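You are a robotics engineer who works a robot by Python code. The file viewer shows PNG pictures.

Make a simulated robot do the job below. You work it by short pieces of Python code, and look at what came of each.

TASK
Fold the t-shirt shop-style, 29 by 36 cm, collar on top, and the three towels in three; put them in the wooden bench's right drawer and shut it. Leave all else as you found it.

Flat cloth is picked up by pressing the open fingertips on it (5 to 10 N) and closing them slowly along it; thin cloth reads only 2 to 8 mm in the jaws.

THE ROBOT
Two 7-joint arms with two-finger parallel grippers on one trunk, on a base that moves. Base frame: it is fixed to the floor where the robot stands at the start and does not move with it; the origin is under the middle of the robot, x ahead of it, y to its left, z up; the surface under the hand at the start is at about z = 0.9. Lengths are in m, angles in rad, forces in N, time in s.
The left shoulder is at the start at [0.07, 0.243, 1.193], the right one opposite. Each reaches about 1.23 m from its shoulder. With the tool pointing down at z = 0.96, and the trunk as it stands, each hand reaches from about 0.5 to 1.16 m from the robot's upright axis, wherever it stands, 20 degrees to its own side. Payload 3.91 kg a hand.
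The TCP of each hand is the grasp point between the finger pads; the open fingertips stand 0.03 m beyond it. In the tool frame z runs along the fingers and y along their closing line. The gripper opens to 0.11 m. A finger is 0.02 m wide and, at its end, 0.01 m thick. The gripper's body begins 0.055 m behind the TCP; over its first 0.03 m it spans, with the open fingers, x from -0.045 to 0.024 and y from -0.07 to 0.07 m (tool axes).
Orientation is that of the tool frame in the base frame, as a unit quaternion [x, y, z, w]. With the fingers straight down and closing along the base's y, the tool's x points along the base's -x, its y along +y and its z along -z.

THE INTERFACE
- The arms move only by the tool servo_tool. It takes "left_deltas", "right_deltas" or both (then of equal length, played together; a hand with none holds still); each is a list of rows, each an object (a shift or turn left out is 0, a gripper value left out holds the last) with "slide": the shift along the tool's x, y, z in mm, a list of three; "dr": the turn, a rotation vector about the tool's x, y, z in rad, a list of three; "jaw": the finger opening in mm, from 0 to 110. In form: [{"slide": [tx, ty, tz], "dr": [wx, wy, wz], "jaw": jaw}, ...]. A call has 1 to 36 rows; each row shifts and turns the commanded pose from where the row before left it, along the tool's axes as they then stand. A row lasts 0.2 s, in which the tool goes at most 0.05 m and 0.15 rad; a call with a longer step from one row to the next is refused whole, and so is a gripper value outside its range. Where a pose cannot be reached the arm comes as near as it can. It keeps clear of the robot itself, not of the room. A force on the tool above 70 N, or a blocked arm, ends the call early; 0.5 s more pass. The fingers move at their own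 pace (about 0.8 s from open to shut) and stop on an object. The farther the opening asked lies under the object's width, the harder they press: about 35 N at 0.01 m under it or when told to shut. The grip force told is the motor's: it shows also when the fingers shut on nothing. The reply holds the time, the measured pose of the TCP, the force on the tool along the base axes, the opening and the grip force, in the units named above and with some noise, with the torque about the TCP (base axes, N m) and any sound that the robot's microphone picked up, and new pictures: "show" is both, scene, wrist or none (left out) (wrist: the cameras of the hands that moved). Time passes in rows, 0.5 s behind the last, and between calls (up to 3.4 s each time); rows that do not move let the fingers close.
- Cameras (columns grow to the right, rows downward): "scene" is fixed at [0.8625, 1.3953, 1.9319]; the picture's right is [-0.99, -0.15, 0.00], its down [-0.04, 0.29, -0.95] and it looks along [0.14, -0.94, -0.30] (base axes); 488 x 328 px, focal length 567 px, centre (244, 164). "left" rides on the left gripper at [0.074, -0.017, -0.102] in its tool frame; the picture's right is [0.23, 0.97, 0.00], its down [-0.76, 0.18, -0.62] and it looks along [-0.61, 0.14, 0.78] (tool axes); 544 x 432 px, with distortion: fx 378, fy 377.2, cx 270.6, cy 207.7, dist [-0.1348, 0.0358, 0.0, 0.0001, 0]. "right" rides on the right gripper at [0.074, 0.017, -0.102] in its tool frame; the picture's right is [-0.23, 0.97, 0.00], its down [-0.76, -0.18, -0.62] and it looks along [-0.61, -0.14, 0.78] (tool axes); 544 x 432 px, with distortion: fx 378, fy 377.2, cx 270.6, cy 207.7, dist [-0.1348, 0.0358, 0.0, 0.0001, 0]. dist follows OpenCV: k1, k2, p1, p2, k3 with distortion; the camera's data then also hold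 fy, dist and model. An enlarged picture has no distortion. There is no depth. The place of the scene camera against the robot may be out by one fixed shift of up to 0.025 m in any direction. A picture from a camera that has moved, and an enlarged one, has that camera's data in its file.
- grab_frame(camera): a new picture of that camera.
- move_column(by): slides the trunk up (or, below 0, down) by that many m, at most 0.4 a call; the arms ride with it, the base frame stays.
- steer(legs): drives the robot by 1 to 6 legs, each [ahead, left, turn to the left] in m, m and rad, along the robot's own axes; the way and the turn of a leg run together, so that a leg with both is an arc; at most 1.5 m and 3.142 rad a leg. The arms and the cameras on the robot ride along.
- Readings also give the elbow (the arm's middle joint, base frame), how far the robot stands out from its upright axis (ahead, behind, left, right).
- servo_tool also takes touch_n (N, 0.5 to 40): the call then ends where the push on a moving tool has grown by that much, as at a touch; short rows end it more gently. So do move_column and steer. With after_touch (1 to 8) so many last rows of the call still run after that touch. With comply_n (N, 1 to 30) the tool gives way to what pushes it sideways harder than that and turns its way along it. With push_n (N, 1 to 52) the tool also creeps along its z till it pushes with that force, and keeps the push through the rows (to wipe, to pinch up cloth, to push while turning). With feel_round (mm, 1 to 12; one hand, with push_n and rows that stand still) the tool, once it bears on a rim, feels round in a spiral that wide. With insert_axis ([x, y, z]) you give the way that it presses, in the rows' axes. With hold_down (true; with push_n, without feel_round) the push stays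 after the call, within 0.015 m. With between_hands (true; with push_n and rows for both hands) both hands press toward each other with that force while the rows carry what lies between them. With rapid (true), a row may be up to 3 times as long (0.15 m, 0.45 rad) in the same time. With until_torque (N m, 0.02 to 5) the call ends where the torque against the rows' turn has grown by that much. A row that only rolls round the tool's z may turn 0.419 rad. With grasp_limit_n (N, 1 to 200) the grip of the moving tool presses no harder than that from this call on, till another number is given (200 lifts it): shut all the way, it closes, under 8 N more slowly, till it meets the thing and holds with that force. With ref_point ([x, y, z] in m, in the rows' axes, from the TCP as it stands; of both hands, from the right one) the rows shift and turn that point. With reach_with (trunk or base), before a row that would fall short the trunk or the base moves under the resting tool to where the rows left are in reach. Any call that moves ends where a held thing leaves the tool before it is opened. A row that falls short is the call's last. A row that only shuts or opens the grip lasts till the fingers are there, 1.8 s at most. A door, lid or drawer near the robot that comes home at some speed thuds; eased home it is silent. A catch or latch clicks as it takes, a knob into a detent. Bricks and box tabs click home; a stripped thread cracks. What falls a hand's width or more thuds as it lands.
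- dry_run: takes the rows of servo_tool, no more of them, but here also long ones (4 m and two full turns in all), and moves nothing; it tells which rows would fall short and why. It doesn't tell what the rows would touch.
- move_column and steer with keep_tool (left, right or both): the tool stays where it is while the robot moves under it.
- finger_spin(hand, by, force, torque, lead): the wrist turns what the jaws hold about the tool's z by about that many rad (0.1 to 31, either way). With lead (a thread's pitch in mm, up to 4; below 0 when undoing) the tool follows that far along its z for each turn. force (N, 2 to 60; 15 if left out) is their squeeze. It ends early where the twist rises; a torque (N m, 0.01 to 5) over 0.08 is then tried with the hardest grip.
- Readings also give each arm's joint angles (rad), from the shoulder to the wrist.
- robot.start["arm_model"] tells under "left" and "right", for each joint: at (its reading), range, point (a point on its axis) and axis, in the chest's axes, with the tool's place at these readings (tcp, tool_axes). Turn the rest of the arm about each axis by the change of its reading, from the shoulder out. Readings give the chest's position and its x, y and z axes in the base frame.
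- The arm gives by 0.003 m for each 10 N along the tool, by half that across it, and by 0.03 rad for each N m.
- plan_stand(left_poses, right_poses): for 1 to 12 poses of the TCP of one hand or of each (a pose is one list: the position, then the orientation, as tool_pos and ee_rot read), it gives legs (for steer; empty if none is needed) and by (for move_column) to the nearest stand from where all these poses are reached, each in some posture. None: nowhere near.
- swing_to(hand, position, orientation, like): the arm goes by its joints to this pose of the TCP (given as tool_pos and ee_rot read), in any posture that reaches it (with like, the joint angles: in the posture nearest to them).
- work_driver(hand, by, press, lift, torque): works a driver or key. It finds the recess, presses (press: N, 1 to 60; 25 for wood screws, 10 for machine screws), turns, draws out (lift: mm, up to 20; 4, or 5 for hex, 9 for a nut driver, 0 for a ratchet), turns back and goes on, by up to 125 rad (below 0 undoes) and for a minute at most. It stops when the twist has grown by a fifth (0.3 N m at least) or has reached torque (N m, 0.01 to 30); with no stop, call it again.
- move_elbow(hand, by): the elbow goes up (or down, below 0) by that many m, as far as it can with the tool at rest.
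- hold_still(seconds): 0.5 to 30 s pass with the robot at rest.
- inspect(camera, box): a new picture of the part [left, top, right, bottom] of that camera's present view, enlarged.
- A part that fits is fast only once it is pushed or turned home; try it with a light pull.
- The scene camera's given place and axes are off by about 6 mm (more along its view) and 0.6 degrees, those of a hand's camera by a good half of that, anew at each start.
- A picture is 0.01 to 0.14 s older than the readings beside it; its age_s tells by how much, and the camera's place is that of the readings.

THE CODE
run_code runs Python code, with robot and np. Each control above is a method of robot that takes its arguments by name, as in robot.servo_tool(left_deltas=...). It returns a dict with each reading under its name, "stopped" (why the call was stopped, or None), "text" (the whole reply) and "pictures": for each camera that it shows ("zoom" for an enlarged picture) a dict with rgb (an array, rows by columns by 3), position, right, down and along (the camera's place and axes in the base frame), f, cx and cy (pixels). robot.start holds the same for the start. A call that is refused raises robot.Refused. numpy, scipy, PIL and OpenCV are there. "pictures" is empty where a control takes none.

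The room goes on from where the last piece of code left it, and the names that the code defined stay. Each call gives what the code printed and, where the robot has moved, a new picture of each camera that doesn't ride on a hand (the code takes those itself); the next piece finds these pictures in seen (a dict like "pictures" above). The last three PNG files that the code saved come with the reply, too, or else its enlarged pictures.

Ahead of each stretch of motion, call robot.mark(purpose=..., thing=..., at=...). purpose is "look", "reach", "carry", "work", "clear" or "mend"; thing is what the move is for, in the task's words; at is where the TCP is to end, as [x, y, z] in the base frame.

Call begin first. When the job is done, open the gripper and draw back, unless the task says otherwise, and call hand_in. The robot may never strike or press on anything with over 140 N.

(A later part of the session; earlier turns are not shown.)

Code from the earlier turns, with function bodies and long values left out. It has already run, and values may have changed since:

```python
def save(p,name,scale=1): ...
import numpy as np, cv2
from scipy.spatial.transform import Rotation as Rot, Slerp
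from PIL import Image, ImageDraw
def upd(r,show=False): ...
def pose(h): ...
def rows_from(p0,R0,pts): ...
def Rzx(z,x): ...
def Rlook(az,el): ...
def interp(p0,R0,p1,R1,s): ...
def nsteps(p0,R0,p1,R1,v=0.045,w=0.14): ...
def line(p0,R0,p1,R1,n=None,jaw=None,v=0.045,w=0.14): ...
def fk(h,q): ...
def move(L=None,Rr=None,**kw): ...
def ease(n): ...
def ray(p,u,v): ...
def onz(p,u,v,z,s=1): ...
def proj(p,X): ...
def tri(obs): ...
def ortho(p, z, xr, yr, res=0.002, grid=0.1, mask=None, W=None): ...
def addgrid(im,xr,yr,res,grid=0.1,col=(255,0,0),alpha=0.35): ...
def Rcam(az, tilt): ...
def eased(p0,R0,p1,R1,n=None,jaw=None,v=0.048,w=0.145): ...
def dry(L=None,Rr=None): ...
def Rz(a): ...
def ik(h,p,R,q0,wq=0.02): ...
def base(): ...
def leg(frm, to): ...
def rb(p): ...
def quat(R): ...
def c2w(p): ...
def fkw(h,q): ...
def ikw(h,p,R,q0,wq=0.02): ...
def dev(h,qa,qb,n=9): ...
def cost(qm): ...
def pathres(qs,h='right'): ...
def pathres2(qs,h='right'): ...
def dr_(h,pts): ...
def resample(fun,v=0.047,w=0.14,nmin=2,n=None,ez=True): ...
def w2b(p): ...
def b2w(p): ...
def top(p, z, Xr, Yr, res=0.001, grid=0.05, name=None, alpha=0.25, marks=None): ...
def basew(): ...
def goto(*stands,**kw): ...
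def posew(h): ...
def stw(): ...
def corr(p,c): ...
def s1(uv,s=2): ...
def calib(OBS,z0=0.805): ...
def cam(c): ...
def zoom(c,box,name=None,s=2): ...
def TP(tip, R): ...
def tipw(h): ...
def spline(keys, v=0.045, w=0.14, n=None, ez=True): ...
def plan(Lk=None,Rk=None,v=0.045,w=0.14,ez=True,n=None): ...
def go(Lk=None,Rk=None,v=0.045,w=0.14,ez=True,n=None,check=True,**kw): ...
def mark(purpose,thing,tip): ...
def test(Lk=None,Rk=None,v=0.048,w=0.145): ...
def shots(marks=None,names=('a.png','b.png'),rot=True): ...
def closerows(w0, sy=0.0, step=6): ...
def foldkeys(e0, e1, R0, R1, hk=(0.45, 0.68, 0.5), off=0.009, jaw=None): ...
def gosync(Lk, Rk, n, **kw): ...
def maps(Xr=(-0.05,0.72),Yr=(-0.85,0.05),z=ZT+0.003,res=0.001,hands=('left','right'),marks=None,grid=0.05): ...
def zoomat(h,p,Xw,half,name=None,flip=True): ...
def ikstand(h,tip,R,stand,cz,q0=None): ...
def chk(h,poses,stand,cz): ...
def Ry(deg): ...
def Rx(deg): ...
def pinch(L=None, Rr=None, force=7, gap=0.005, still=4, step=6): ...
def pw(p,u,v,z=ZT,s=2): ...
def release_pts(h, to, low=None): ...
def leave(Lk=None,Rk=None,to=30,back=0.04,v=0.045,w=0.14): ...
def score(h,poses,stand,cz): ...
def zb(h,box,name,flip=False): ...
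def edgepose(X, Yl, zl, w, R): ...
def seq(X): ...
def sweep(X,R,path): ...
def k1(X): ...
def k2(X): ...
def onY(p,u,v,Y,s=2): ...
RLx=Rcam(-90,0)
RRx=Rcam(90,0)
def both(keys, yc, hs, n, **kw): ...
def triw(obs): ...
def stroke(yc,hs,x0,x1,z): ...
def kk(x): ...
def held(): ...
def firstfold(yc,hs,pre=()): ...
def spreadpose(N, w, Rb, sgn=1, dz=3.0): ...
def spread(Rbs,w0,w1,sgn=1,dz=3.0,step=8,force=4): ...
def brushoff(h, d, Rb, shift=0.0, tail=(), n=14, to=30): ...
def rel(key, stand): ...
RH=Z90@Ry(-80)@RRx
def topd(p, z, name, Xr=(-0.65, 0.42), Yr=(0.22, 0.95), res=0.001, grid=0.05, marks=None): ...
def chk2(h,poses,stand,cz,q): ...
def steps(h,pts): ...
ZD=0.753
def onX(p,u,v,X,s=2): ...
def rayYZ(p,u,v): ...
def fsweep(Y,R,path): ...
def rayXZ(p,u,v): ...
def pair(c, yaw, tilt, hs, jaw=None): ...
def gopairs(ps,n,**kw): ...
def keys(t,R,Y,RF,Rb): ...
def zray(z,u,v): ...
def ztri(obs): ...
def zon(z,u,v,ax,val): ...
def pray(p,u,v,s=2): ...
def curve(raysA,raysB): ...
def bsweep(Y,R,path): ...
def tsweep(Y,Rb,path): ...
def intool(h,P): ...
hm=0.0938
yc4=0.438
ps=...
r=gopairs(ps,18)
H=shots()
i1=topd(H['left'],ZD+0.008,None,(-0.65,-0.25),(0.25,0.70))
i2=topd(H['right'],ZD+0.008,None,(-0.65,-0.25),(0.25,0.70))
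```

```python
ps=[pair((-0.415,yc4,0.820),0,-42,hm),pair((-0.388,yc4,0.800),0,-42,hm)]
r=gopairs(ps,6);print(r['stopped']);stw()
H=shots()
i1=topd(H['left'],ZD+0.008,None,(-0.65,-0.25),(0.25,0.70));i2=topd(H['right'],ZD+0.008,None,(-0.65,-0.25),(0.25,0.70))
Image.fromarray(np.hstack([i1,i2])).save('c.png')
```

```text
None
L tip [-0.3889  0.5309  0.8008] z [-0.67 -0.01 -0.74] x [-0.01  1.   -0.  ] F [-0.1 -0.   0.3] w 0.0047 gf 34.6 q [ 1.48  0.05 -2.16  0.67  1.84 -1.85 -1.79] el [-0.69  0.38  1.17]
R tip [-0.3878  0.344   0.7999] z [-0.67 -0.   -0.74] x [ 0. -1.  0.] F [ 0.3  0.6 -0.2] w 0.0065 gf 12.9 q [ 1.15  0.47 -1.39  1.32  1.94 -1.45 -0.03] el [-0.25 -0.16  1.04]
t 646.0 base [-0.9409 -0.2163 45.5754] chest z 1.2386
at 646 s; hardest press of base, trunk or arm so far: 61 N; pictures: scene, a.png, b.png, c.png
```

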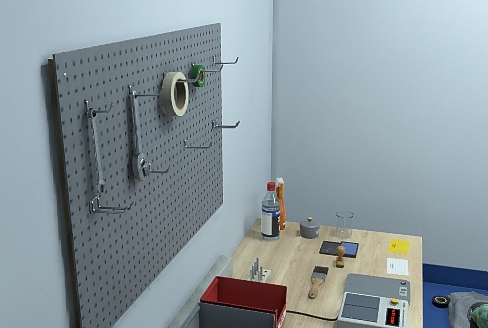

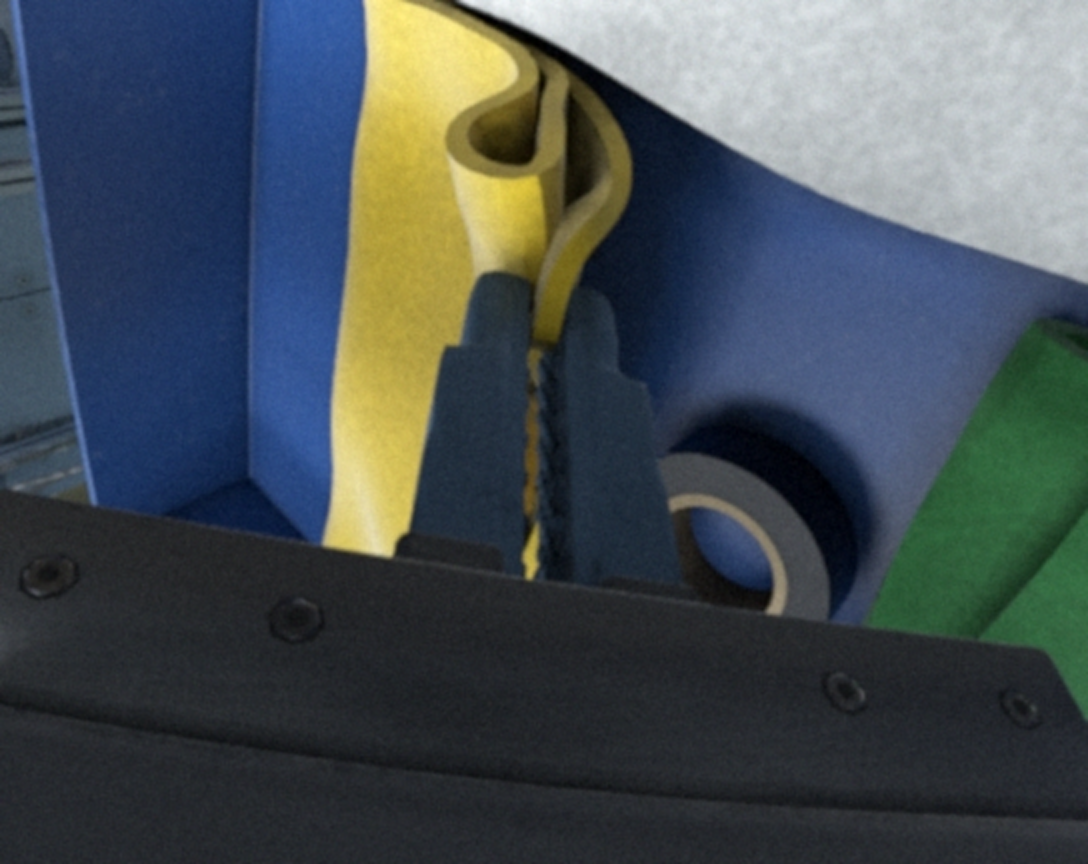

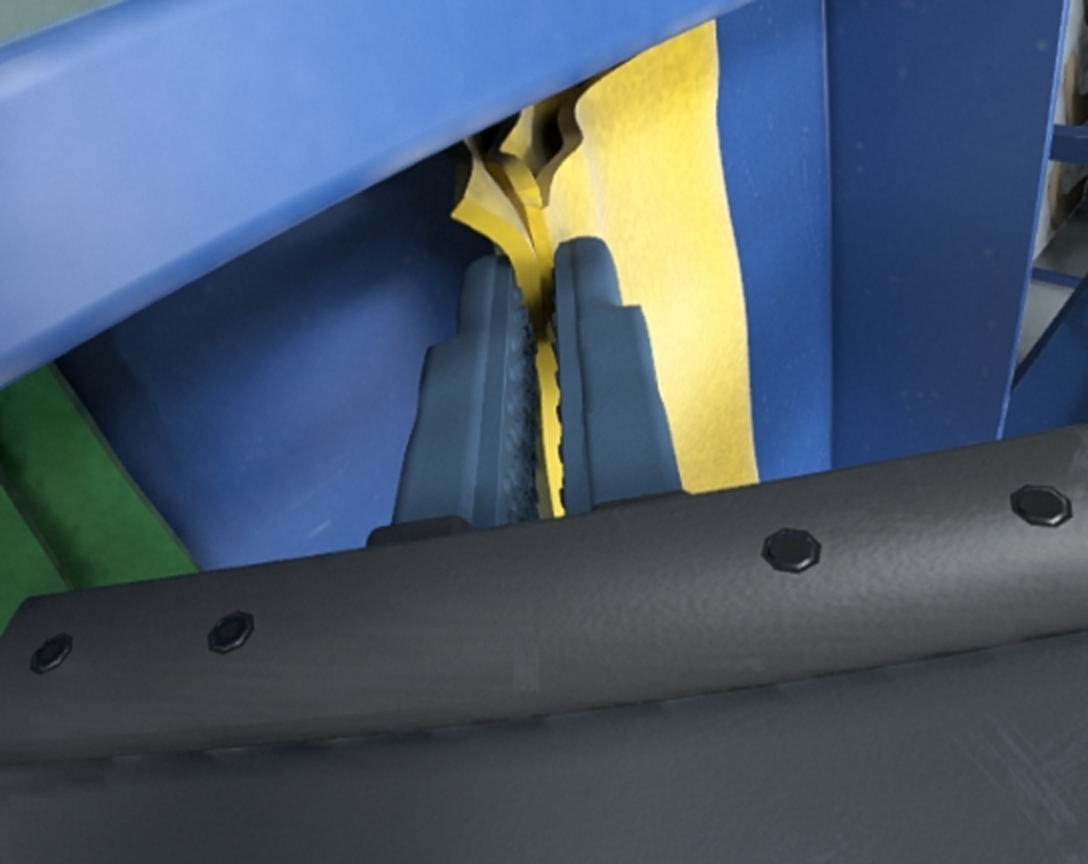

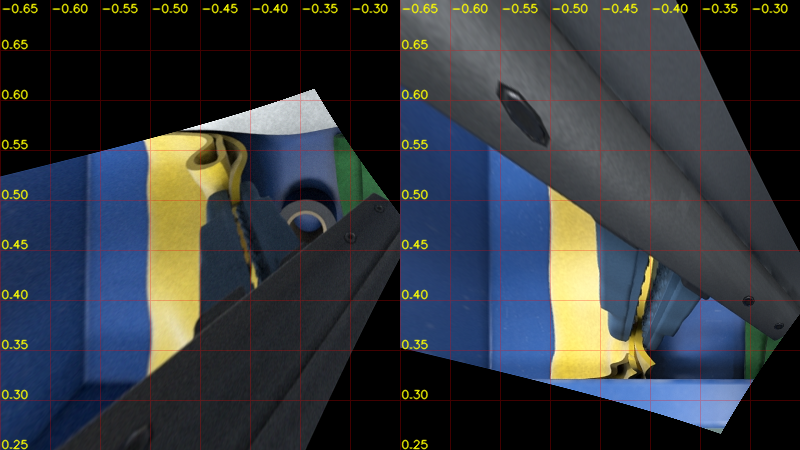

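```python
a,b=pair((-0.376,yc4,0.786),0,-42,hm)
r=gosync([a],[b],3,touch_n=4);print(r['stopped'])
mark('clear','yellow towel',(-0.33,yc4,0.85))
tl,Rl=tipw('left');tr,Rr_=tipw('right')
def opn(t,R,w0,ws):
    up=R[:,1]*np.sign(R[2,1]);return [(*TP(t+up*(w-w0)/2000,R),j) for w,j in ws]
ws=[(8,18),(18,30),(30,44),(42,48),(48,48)]
if not r['stopped']:
    r=move(opn(tl,Rl,5,ws),opn(tr,Rr_,6,ws));print(r['stopped'])
stw()
H=shots()
```

```text
None
None
L tip [-0.3914  0.5321  0.7997] z [-0.67  0.   -0.74] x [0. 1. 0.] F [-0.1  0.4  0.5] w 0.0479 gf 0.1 q [ 1.49  0.04 -2.19  0.68  1.85 -1.84 -1.8 ] el [-0.69  0.38  1.17]
R tip [-0.3918  0.3439  0.8004] z [-0.67  0.   -0.74] x [-0. -1. -0.] F [ 0.5  0.5 -0.2] w 0.0475 gf 0.2 q [ 1.14  0.47 -1.38  1.33  1.93 -1.44 -0.02] el [-0.25 -0.16  1.04]
t 648.9 base [-0.9409 -0.2163 45.5754] chest z 1.2389
at 649 s; hardest press of base, trunk or arm so far: 61 N; pictures: scene, a.png, b.png
```

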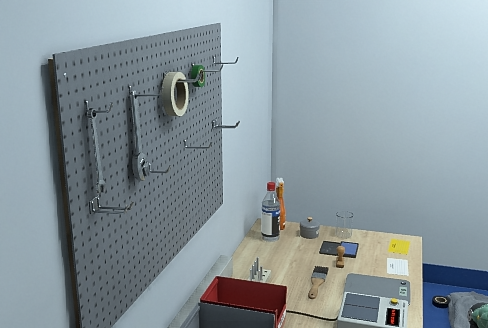

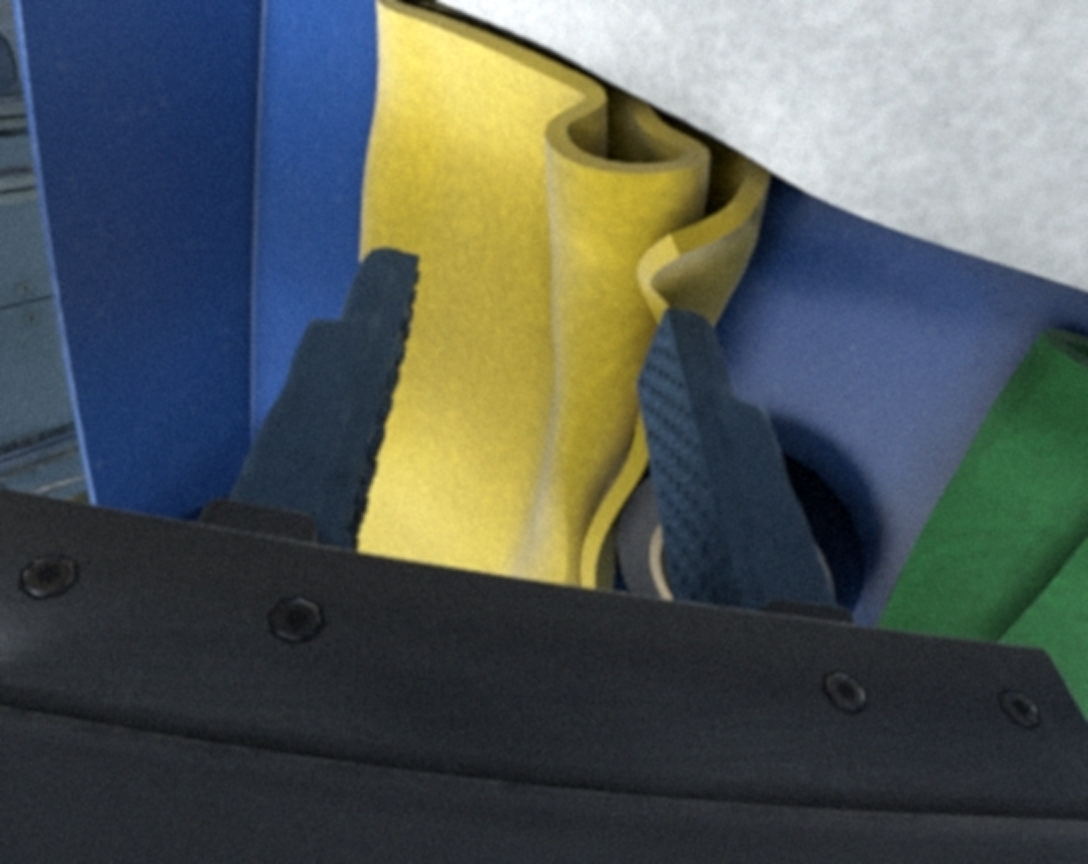

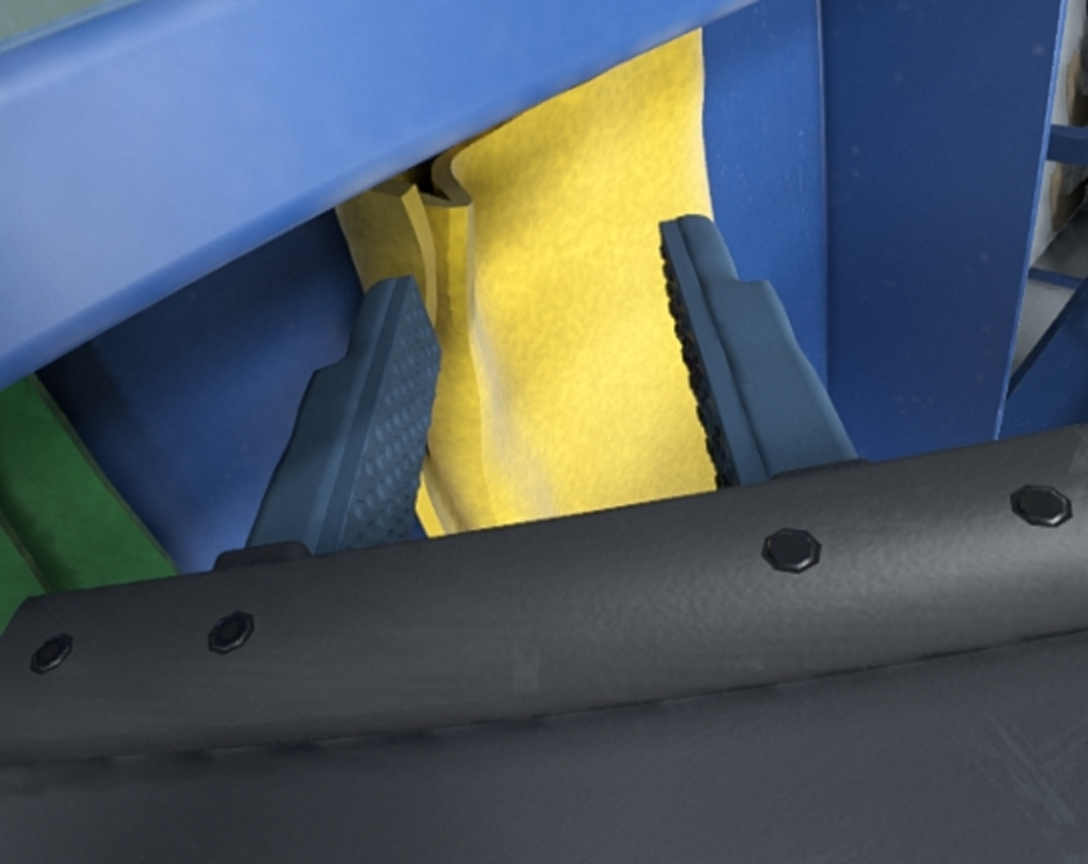

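```python
ps=[pair((-0.366,yc4,0.820),0,-41,hm,48),pair((-0.368,yc4,0.855),0,-33,0.09,48),pair((-0.405,yc4+0.003,0.875),0,-18,0.082,30)]
r=gopairs(ps,9);print(r['stopped']);stw()
H=shots()
i1=topd(H['left'],ZD+0.012,None,(-0.65,-0.25),(0.25,0.70),res=0.0007);i2=topd(H['right'],ZD+0.012,None,(-0.65,-0.25),(0.25,0.70),res=0.0007)
Image.fromarray(np.hstack([i1,i2])).save('c.png')
```

```text
None
L tip [-0.4058  0.5234  0.8747] z [-0.31  0.   -0.95] x [-0.  1.  0.] F [-0.1  0.2  0.6] w 0.0299 gf 0.1 q [ 1.68  0.34 -2.08  1.21  1.84 -1.48 -1.57] el [-0.81  0.48  1.28]
R tip [-0.4054  0.36    0.875 ] z [-0.3   0.   -0.95] x [-0. -1. -0.] F [0.3 0.6 0. ] w 0.0295 gf 0.2 q [ 1.34  0.46 -1.51  1.54  1.65 -1.43  0.28] el [-0.23 -0.14  1.13]
t 651.4 base [-0.9409 -0.2163 45.5754] chest z 1.2399
at 651 s; hardest press of base, trunk or arm so far: 61 N; pictures: scene, a.png, b.png, c.png
```

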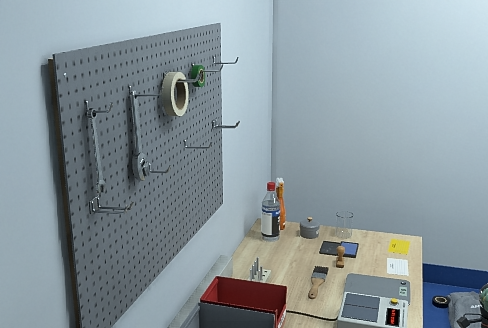

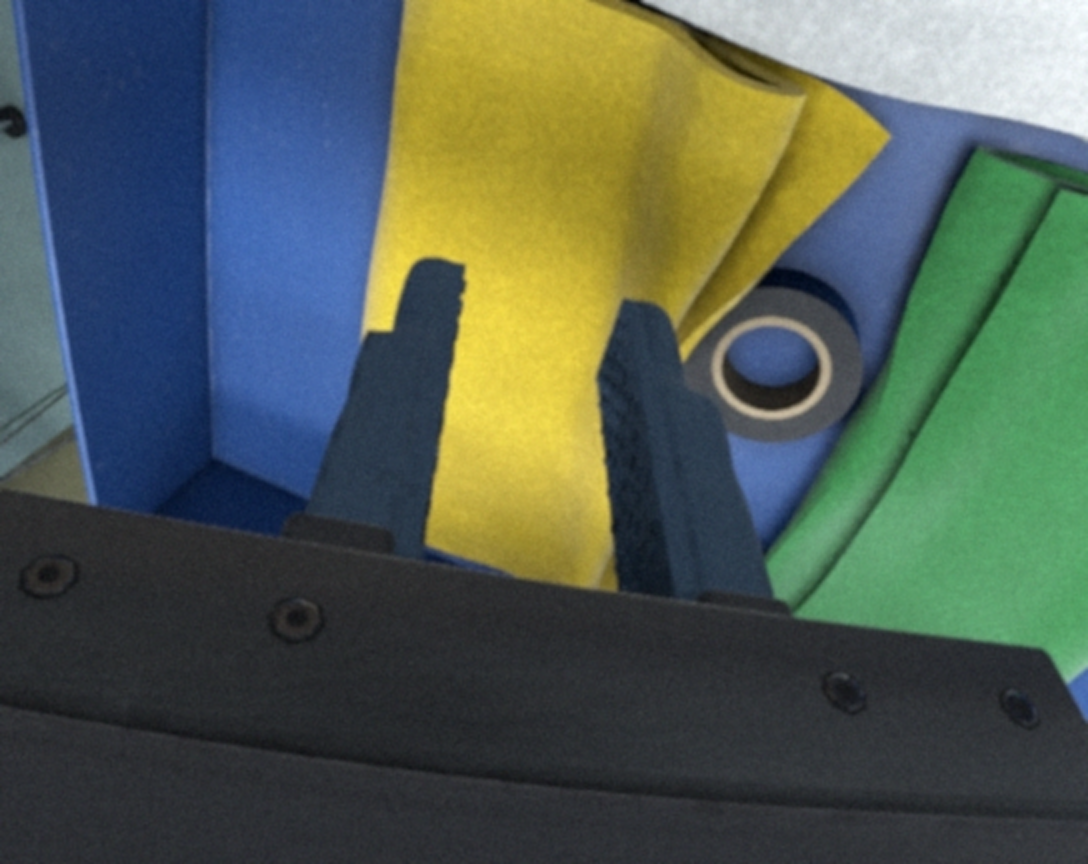

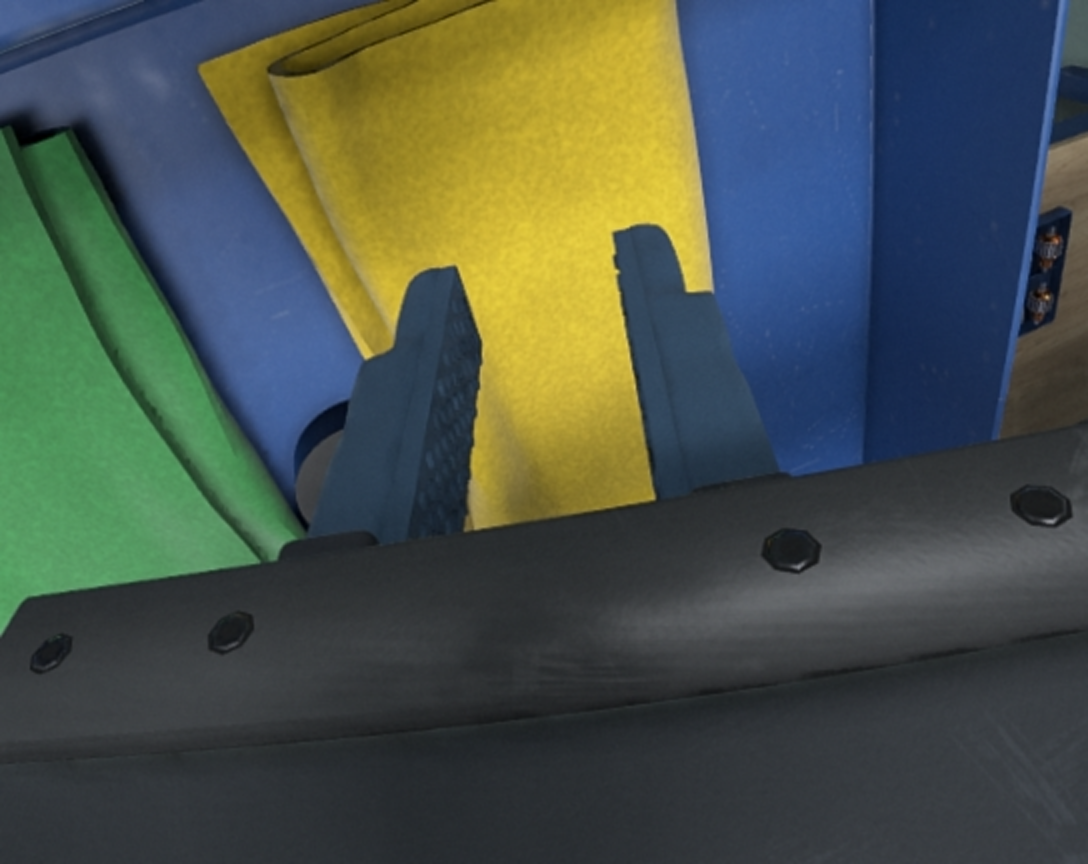

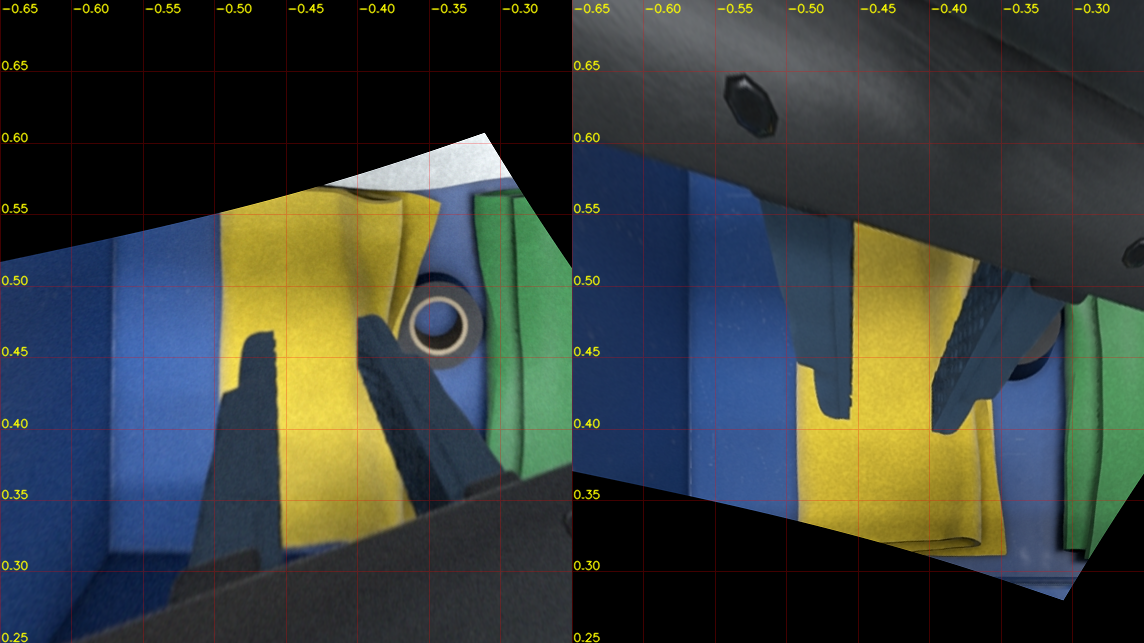

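```python
mark('work','yellow towel',(-0.512,0.441,0.772))
r=gopairs([pair((-0.455,0.441,0.82),0,-18,0.078,30),pair((-0.472,0.441,0.788),0,-18,0.075,30)],6);print(r['stopped'])
ps=[pair((-0.472,0.441,z),0,-18,0.075) for z in (0.779,0.771,0.763)]
L=[(*TP(p[0][0],p[0][1]),None) for p in ps];Rr=[(*TP(p[1][0],p[1][1]),None) for p in ps]
r=move(L,Rr,touch_n=2.0);print(r['stopped']);stw()
H=shots()
```

```text
None
STOPPED: stopped in row 3 (right hand): the force on the tool changed by as much as was asked; the commanded pose now lies on the row's line, as far along as the tool got
stopped in row 3 (right hand): the force on the tool changed by as much as was asked; the commanded pose now lies on the row's line, as far along as the tool got
L tip [-0.4719  0.5152  0.7671] z [-0.31 -0.   -0.95] x [ 0.  1. -0.] F [-0.2 -0.1  0.9] w 0.0299 gf 0.0 q [ 1.59  0.41 -2.13  1.31  1.76 -1.36 -1.52] el [-0.85  0.49  1.23]
R tip [-0.4722  0.3664  0.7663] z [-0.31 -0.   -0.95] x [-0. -1.  0.] F [0.4 0.6 2.3] w 0.0295 gf 0.0 q [ 1.22  0.39 -1.56  1.52  1.55 -1.32  0.32] el [-0.26 -0.11  1.06]
t 655.4 base [-0.9409 -0.2163 45.5754] chest z 1.2386
at 655 s; hardest press of base, trunk or arm so far: 61 N; pictures: scene, a.png, b.png
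```

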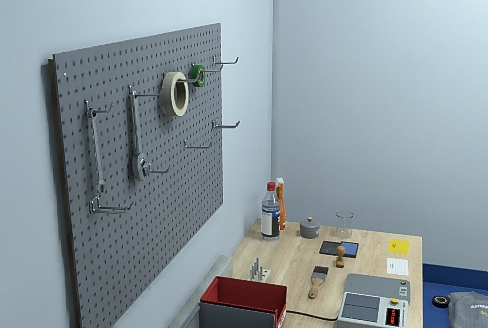

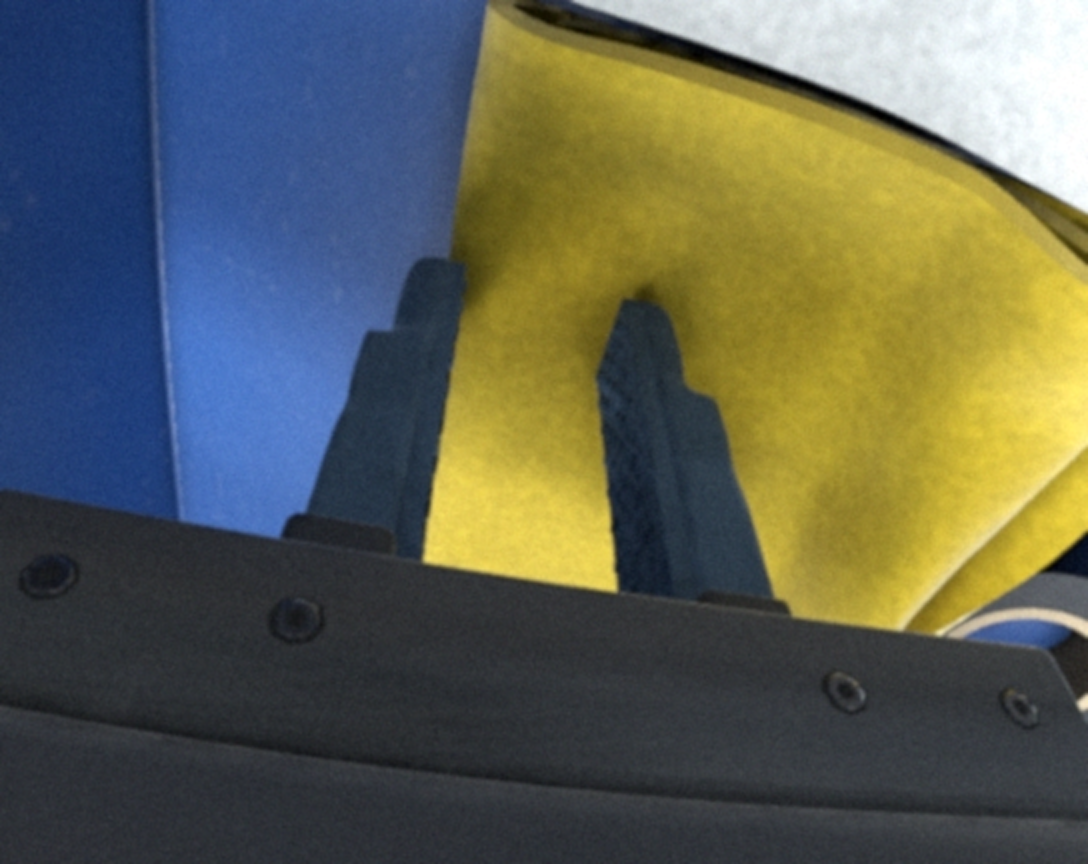

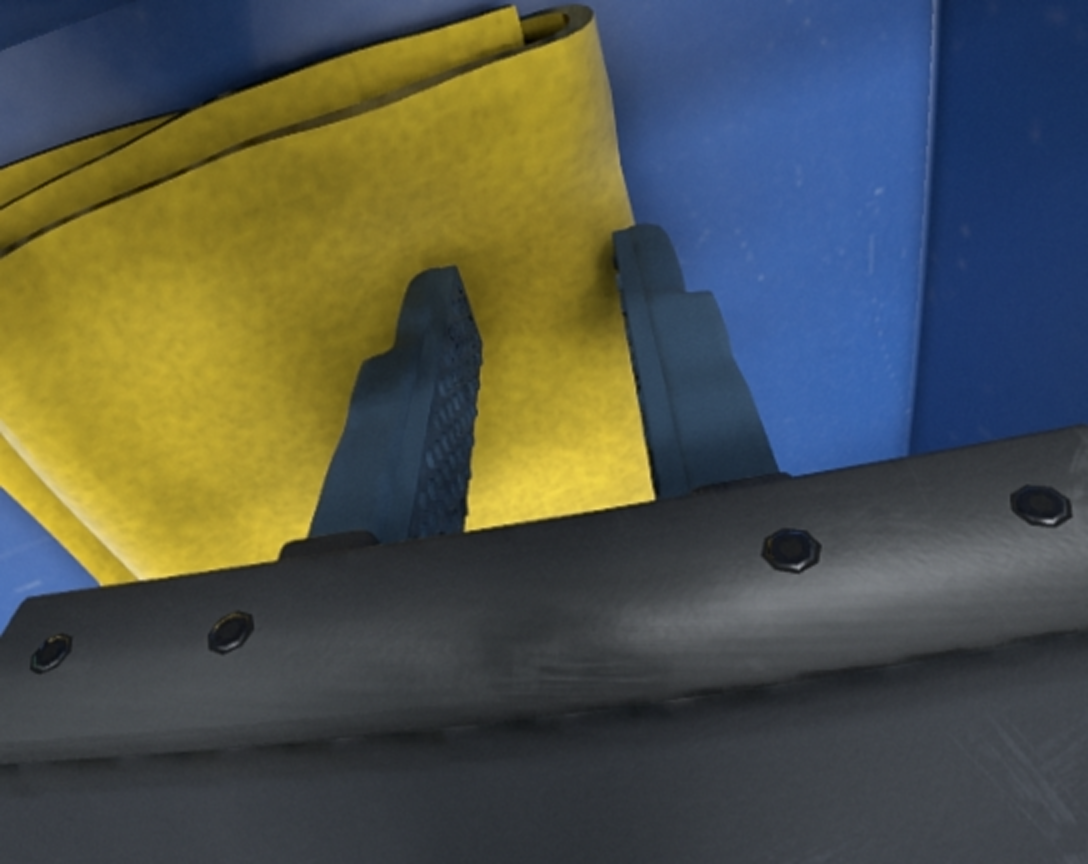

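```python
tl,Rl=tipw('left');tr,Rr_=tipw('right')
d=np.array([-0.043,-0.002,0])
r=gosync([(tl+d+[0,0,-0.001],Rl,None)],[(tr+d,Rr_,None)],6);print(r['stopped']);stw()
mark('clear','yellow towel',(-0.45,0.44,1.0))
c=(tl+tr)/2+d
ps=[pair(c+[0,0,0.035],0,-17,0.0745,30),pair(c+[0.02,0,0.13],2,-5,0.08,45),pair((-0.45,0.43,1.0),6,12,0.09,70)]
r=gopairs(ps,12);print(r['stopped']);stw()
H=shots()
i1=topd(H['left'],ZD+0.012,None,(-0.65,0.0),(0.25,0.82),res=0.001);i2=topd(H['right'],ZD+0.012,None,(-0.65,0.0),(0.25,0.82),res=0.001)
Image.fromarray(np.hstack([i1,i2])).save('c.png')
```

```text
None
L tip [-0.5146  0.514   0.7659] z [-0.31 -0.   -0.95] x [ 0.  1. -0.] F [1.  0.1 1.9] w 0.0299 gf 0.4 q [ 1.61  0.49 -2.14  1.42  1.72 -1.34 -1.48] el [-0.89  0.51  1.24]
R tip [-0.515   0.3643  0.7666] z [-0.31 -0.   -0.95] x [-0. -1.  0.] F [1.2 1.1 1.9] w 0.0295 gf 0.2 q [ 1.21  0.37 -1.57  1.57  1.52 -1.31  0.4 ] el [-0.27 -0.1   1.06]
t 657.0 base [-0.9409 -0.2163 45.5754] chest z 1.2387
None
L tip [-0.4602  0.5188  1.0001] z [ 0.21  0.02 -0.98] x [-0.1   0.99 -0.  ] F [0.5 0.1 0.1] w 0.0698 gf 0.1 q [ 1.84  0.7  -1.97  1.68  1.69 -1.11 -1.32] el [-1.    0.53  1.34]
R tip [-0.441   0.3416  1.0002] z [ 0.21  0.02 -0.98] x [ 0.11 -0.99  0.  ] F [0.3 0.6 0.3] w 0.0695 gf 0.1 q [ 1.58  0.41 -1.61  1.8   1.38 -1.63  0.51] el [-0.24 -0.1   1.24]
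t 660.6 base [-0.9409 -0.2163 45.5754] chest z 1.2392
at 661 s; hardest press of base, trunk or arm so far: 61 N; pictures: scene, a.png, b.png, c.png
```

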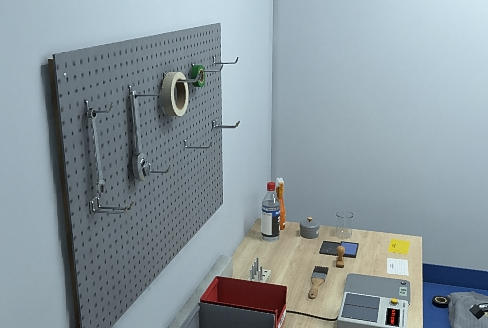

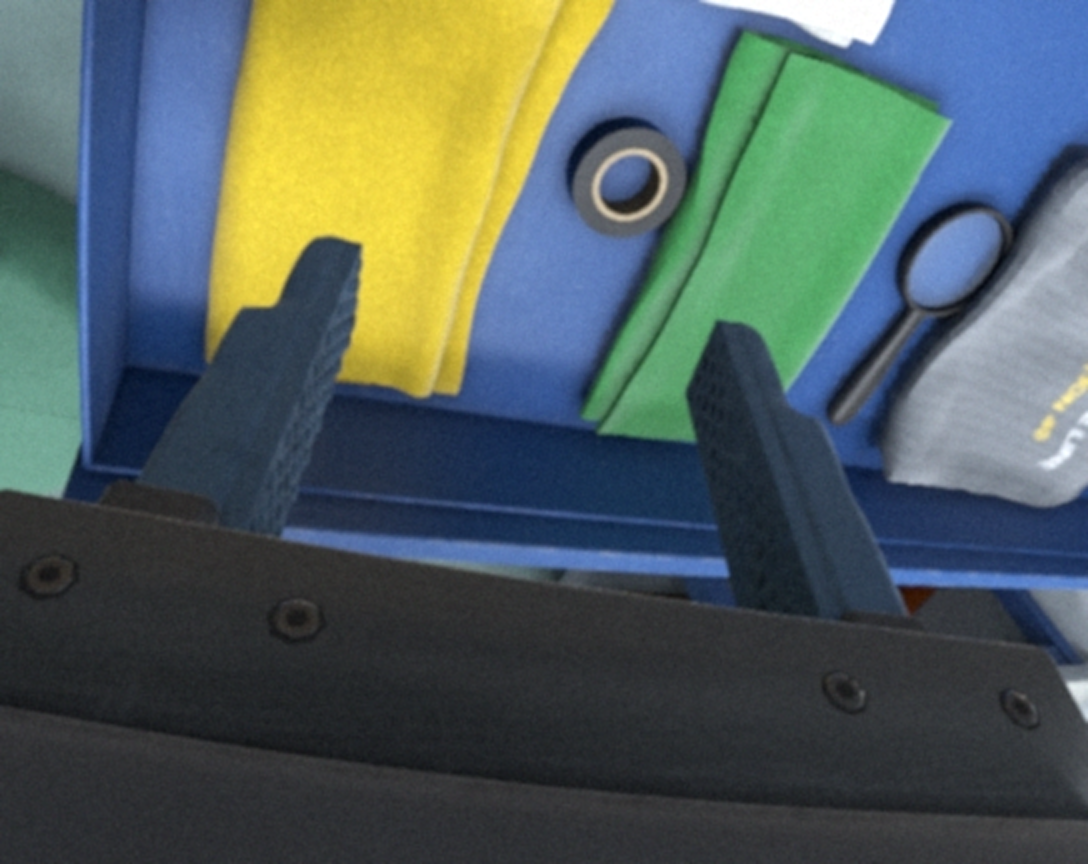

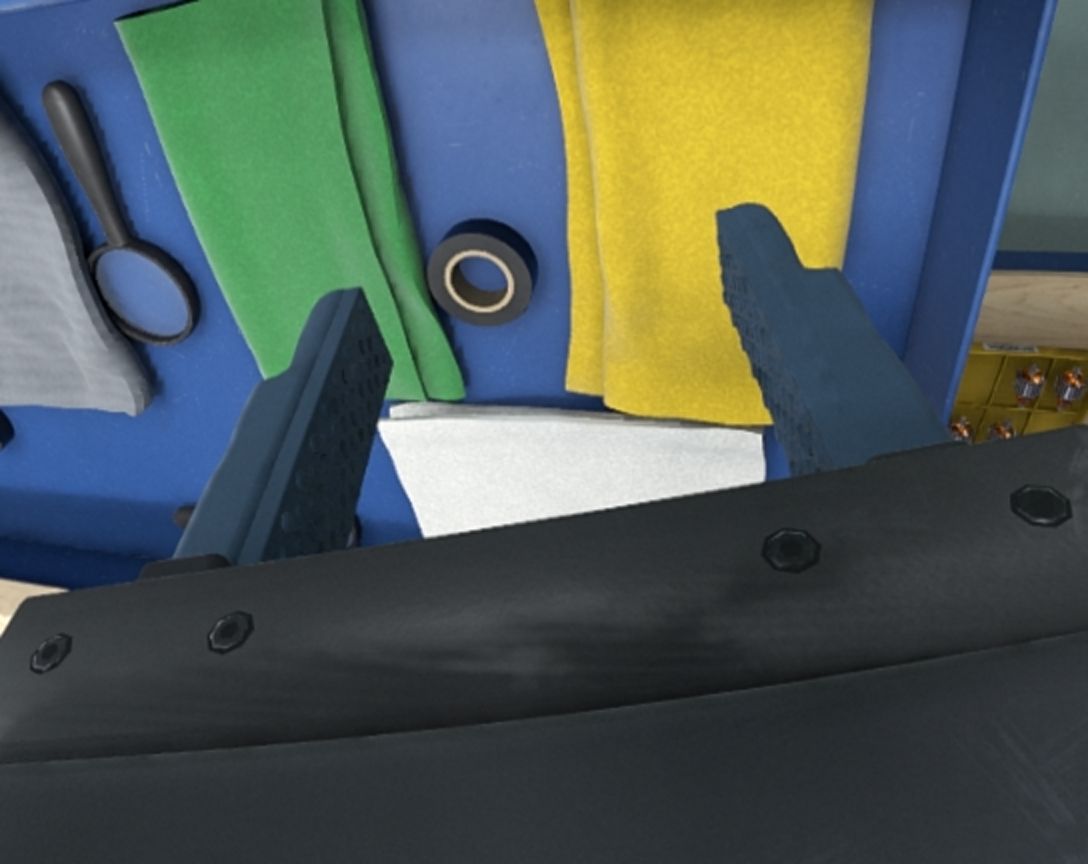

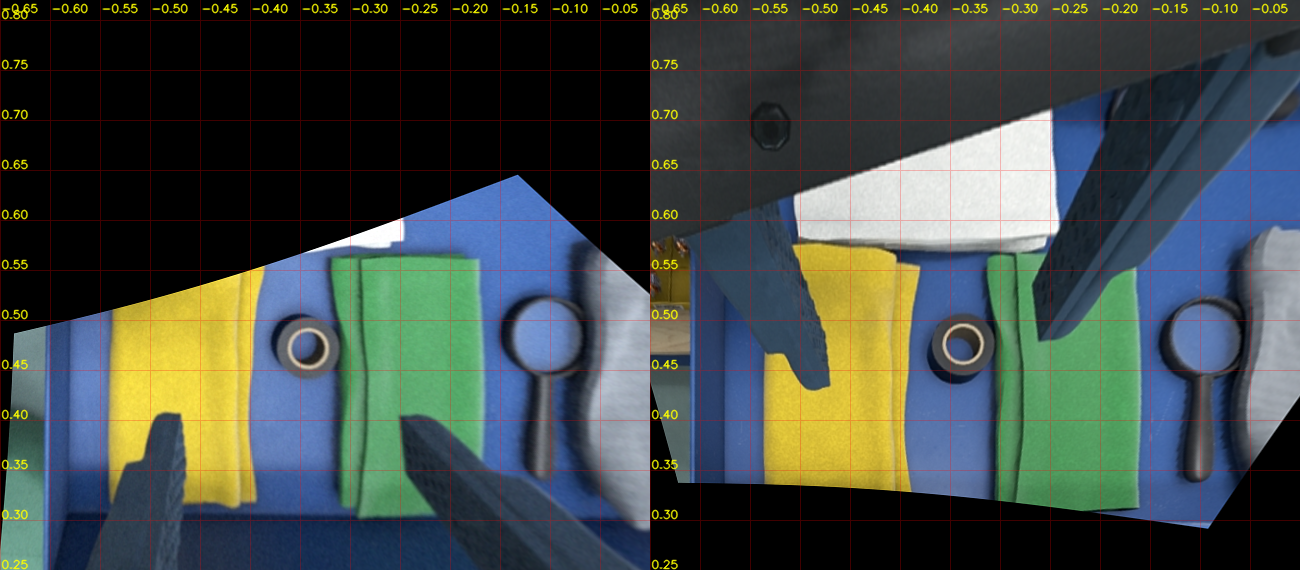

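```python
print(np.round(RH,3))
qR=np.array([1.58,0.41,-1.61,1.8,1.38,-1.63,0.51])
for st in [(-0.58,-0.27,79),(-0.66,-0.25,72),(-0.72,-0.20,66),(-0.78,-0.16,60)]:
    print(st)
    P=[(np.array([-0.25,0.17,0.92]),Rz(np.radians(65))@Ry(-50)@RRx),(np.array([-0.113,0.17,0.81]),RH),(np.array([-0.113,0.245,0.797]),RH),(np.array([-0.112,0.5,0.797]),RH),(np.array([-0.111,0.735,0.798]),RH)]
    chk2('right',P,st,1.239,qR)
    print('  rel',np.round(rel(P[1],st)[0],3))
```

```text
[[ 1.    -0.     0.   ]
 [-0.    -0.174  0.985]
 [-0.    -0.985 -0.174]]
(-0.58, -0.27, 79)
   r [-0.25  0.17  0.92] q [ 1.86  0.63 -2.56  2.5   0.39 -1.58  0.87] err 0.843 el [0.04 0.11 1.34] margin j4 0.01
   r [-0.113  0.17   0.81 ] q [ 1.44  1.36 -2.56  2.32 -1.1  -1.14  0.69] err 0.000 el [ 0.21 -0.23  1.2 ] margin j3 0.01
   r [-0.113  0.245  0.797] q [ 1.44  1.23 -2.48  2.22 -0.98 -1.14  0.72] err 0.000 el [ 0.2  -0.16  1.19] margin j3 0.08
   r [-0.112  0.5    0.797] q [ 1.49  0.9  -2.31  1.83 -0.7  -0.96  0.82] err 0.000 el [0.13 0.01 1.19] margin j3 0.25
   r [-0.111  0.735  0.798] q [ 1.44  0.59 -2.21  1.26 -0.65 -0.67  0.99] err 0.000 el [0.02 0.14 1.17] margin j3 0.36
  rel [-0.309 -0.106  0.81 ]
(-0.66, -0.25, 72)
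   r [-0.25  0.17  0.92] q [ 1.71  1.   -2.34  2.5   0.21 -1.4   0.42] err 0.661 el [ 0.1  -0.11  1.26] margin j4 0.01
   r [-0.113  0.17   0.81 ] q [ 1.54  1.38 -2.56  2.22 -1.19 -0.93  0.81] err 0.000 el [ 0.12 -0.32  1.21] margin j3 0.01
   r [-0.113  0.245  0.797] q [ 1.51  1.23 -2.49  2.12 -1.07 -0.96  0.83] err 0.000 el [ 0.13 -0.23  1.2 ] margin j3 0.08
   r [-0.112  0.5    0.797] q [ 1.51  0.85 -2.32  1.73 -0.82 -0.84  0.93] err 0.000 el [ 0.07 -0.03  1.2 ] margin j3 0.25
   r [-0.111  0.735  0.798] q [ 1.43  0.5  -2.21  1.14 -0.83 -0.58  1.16] err 0.000 el [-0.04  0.11  1.16] margin j3 0.36
  rel [-0.264 -0.084  0.81 ]
(-0.72, -0.2, 66)
   r [-0.25  0.17  0.92] q [ 1.49  1.23 -2.09  2.5   0.16 -1.21  0.13] err 0.627 el [ 0.06 -0.26  1.21] margin j4 0.01
   r [-0.113  0.17   0.81 ] q [ 1.36  1.45 -2.31  2.16 -1.35 -0.74  0.94] err 0.001 el [ 0.05 -0.38  1.2 ] margin j3 0.25
   r [-0.113  0.245  0.797] q [ 1.37  1.3  -2.27  2.07 -1.23 -0.77  0.91] err 0.000 el [ 0.06 -0.3   1.19] margin j3 0.29
   r [-0.112  0.5    0.797] q [ 1.4   0.89 -2.15  1.7  -0.95 -0.68  0.93] err 0.000 el [ 0.03 -0.09  1.16] margin j3 0.42
   r [-0.111  0.735  0.798] q [ 1.36  0.51 -2.05  1.13 -1.01 -0.48  1.18] err 0.000 el [-0.07  0.09  1.13] margin j3 0.52
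  rel [-0.243 -0.081  0.81 ]
(-0.78, -0.16, 60)
   r [-0.25  0.17  0.92] q [ 1.38  1.34 -1.93  2.5   0.19 -1.05 -0.06] err 0.387 el [-0.02 -0.36  1.2 ] margin j4 0.01
   r [-0.113  0.17   0.81 ] q [ 1.31  1.44 -2.19  2.07 -1.54 -0.62  1.14] err 0.001 el [-0.04 -0.42  1.2 ] margin j3 0.37
   r [-0.113  0.245  0.797] q [ 1.31  1.29 -2.16  1.99 -1.4  -0.63  1.07] err 0.000 el [-0.02 -0.34  1.18] margin j3 0.41
   r [-0.112  0.5    0.797] q [ 1.35  0.88 -2.06  1.64 -1.12 -0.56  1.04] err 0.000 el [-0.02 -0.12  1.15] margin j3 0.51
   r [-0.111  0.735  0.798] q [ 1.33  0.47 -2.    1.06 -1.26 -0.41  1.37] err 0.000 el [-0.12  0.08  1.11] margin j3 0.56
  rel [-0.213 -0.063  0.81 ]
at 661 s; hardest press of base, trunk or arm so far: 61 N; pictures: none, as the robot has not moved
```

```python
S2=(-0.77,-0.18,61)
preH=rel((np.array([-0.113,0.165,0.808]),RH,38),S2)
tl,Rl=tipw('left');tr,Rr_=tipw('right')
parkL=rel((np.array([-0.56,0.54,1.02]),Rz(np.radians(25))@Ry(-12)@RLx,70),S2)
print(preH[0],parkL[0])
Rk=[(np.array([-0.345,0.20,0.975]),Rz(np.radians(28))@Ry(-34)@RRx,55),(np.array([-0.255,0.04,0.885]),Rz(np.radians(55))@Ry(-60)@RRx,42),preH]
Lk=[(tl+(parkL[0]-tl)*s,Rot.from_matrix(Rl).as_matrix() if s<0.5 else parkL[1],70) for s in (0.35,0.7,1)]
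gosync(Lk,Rk,20,dryonly=True)
chk2('right',[k[:2] for k in Rk],tuple(basew()),1.239,qR)
chk2('right',[(np.array([-0.113,0.245,0.797]),RH),(np.array([-0.111,0.735,0.798]),RH)],S2,1.239,qR)
```

```text
[-0.2158 -0.0585  0.808 ] [-0.5469  0.4219  1.02  ]
20 every row is in reach
   r [-0.345  0.2    0.975] q [ 1.63  0.74 -1.81  2.19  0.9  -1.52  0.26] err 0.000 el [-0.19 -0.28  1.26] margin j4 0.32
   r [-0.255  0.04   0.885] q [ 1.41  1.28 -2.01  2.34 -0.09 -0.9   0.09] err 0.000 el [-0.24 -0.57  1.2 ] margin j4 0.18
   r [-0.216 -0.059  0.808] q [ 1.33  1.42 -2.22  2.07 -1.49 -0.64  1.09] err 0.001 el [-0.28 -0.64  1.2 ] margin j3 0.35
   r [-0.113  0.245  0.797] q [ 1.62  1.17 -2.56  1.99 -1.3  -0.8   1.09] err 0.001 el [ 0.01 -0.28  1.22] margin j3 0.01
   r [-0.111  0.735  0.798] q [ 1.44  0.39 -2.26  1.03 -1.13 -0.52  1.48] err 0.000 el [-0.13  0.11  1.16] margin j3 0.30
at 661 s; hardest press of base, trunk or arm so far: 61 N; pictures: scene
```

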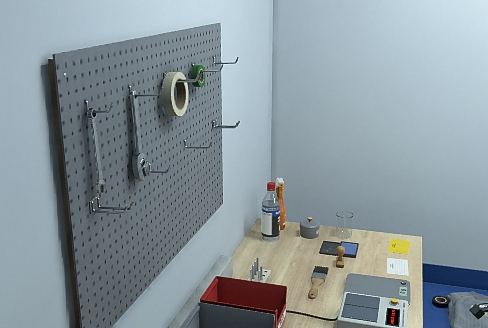

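```python
preH=rel((np.array([-0.125,0.160,0.83]),RH,38),S2)
Rk=[(np.array([-0.345,0.20,0.975]),Rz(np.radians(28))@Ry(-34)@RRx,55),(np.array([-0.26,0.04,0.895]),Rz(np.radians(55))@Ry(-60)@RRx,42),preH]
mark('reach','right drawer',(-0.113,0.245,0.797))
r=gosync(Lk,Rk,20);print(r['stopped']);stw()
if not r['stopped']:
    r=goto(S2);print(r['stopped']);stw()
H=shots(marks=[(-0.112,0.221,0.802)])
```

```text
None
L tip [-0.5467  0.4226  1.0196] z [ 0.2   0.03 -0.98] x [-0.16  0.99 -0.  ] F [ 0.3 -0.2  0.2] w 0.0698 gf 0.0 q [ 1.91  0.82 -2.    2.    1.61 -1.14 -1.05] el [-1.07  0.53  1.36]
R tip [-0.2298 -0.0618  0.8282] z [ 0.26  0.95 -0.17] x [ 0.96 -0.27 -0.  ] F [0.5 0.4 0.5] w 0.0374 gf 0.0 q [ 1.12  1.47 -1.96  2.13 -1.45 -0.58  1.03] el [-0.29 -0.66  1.19]
t 665.8 base [-0.9409 -0.2163 45.5754] chest z 1.2393
None
L tip [-0.5621  0.5421  1.0195] z [ 0.18  0.08 -0.98] x [-0.42  0.91 -0.  ] F [0.9 0.5 0.2] w 0.0698 gf 0.1 q [ 1.91  0.82 -2.    2.    1.61 -1.14 -1.05] el [-1.1   0.51  1.36]
R tip [-0.1278  0.1606  0.828 ] z [ 0.    0.99 -0.17] x [ 1. -0. -0.] F [0.6 0.5 0.3] w 0.0374 gf 0.0 q [ 1.12  1.47 -1.96  2.13 -1.45 -0.58  1.03] el [-0.03 -0.43  1.19]
t 668.1 base [-0.7779 -0.1809 61.2745] chest z 1.2393
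at 668 s; hardest press of base, trunk or arm so far: 61 N; pictures: scene, a.png, b.png
```

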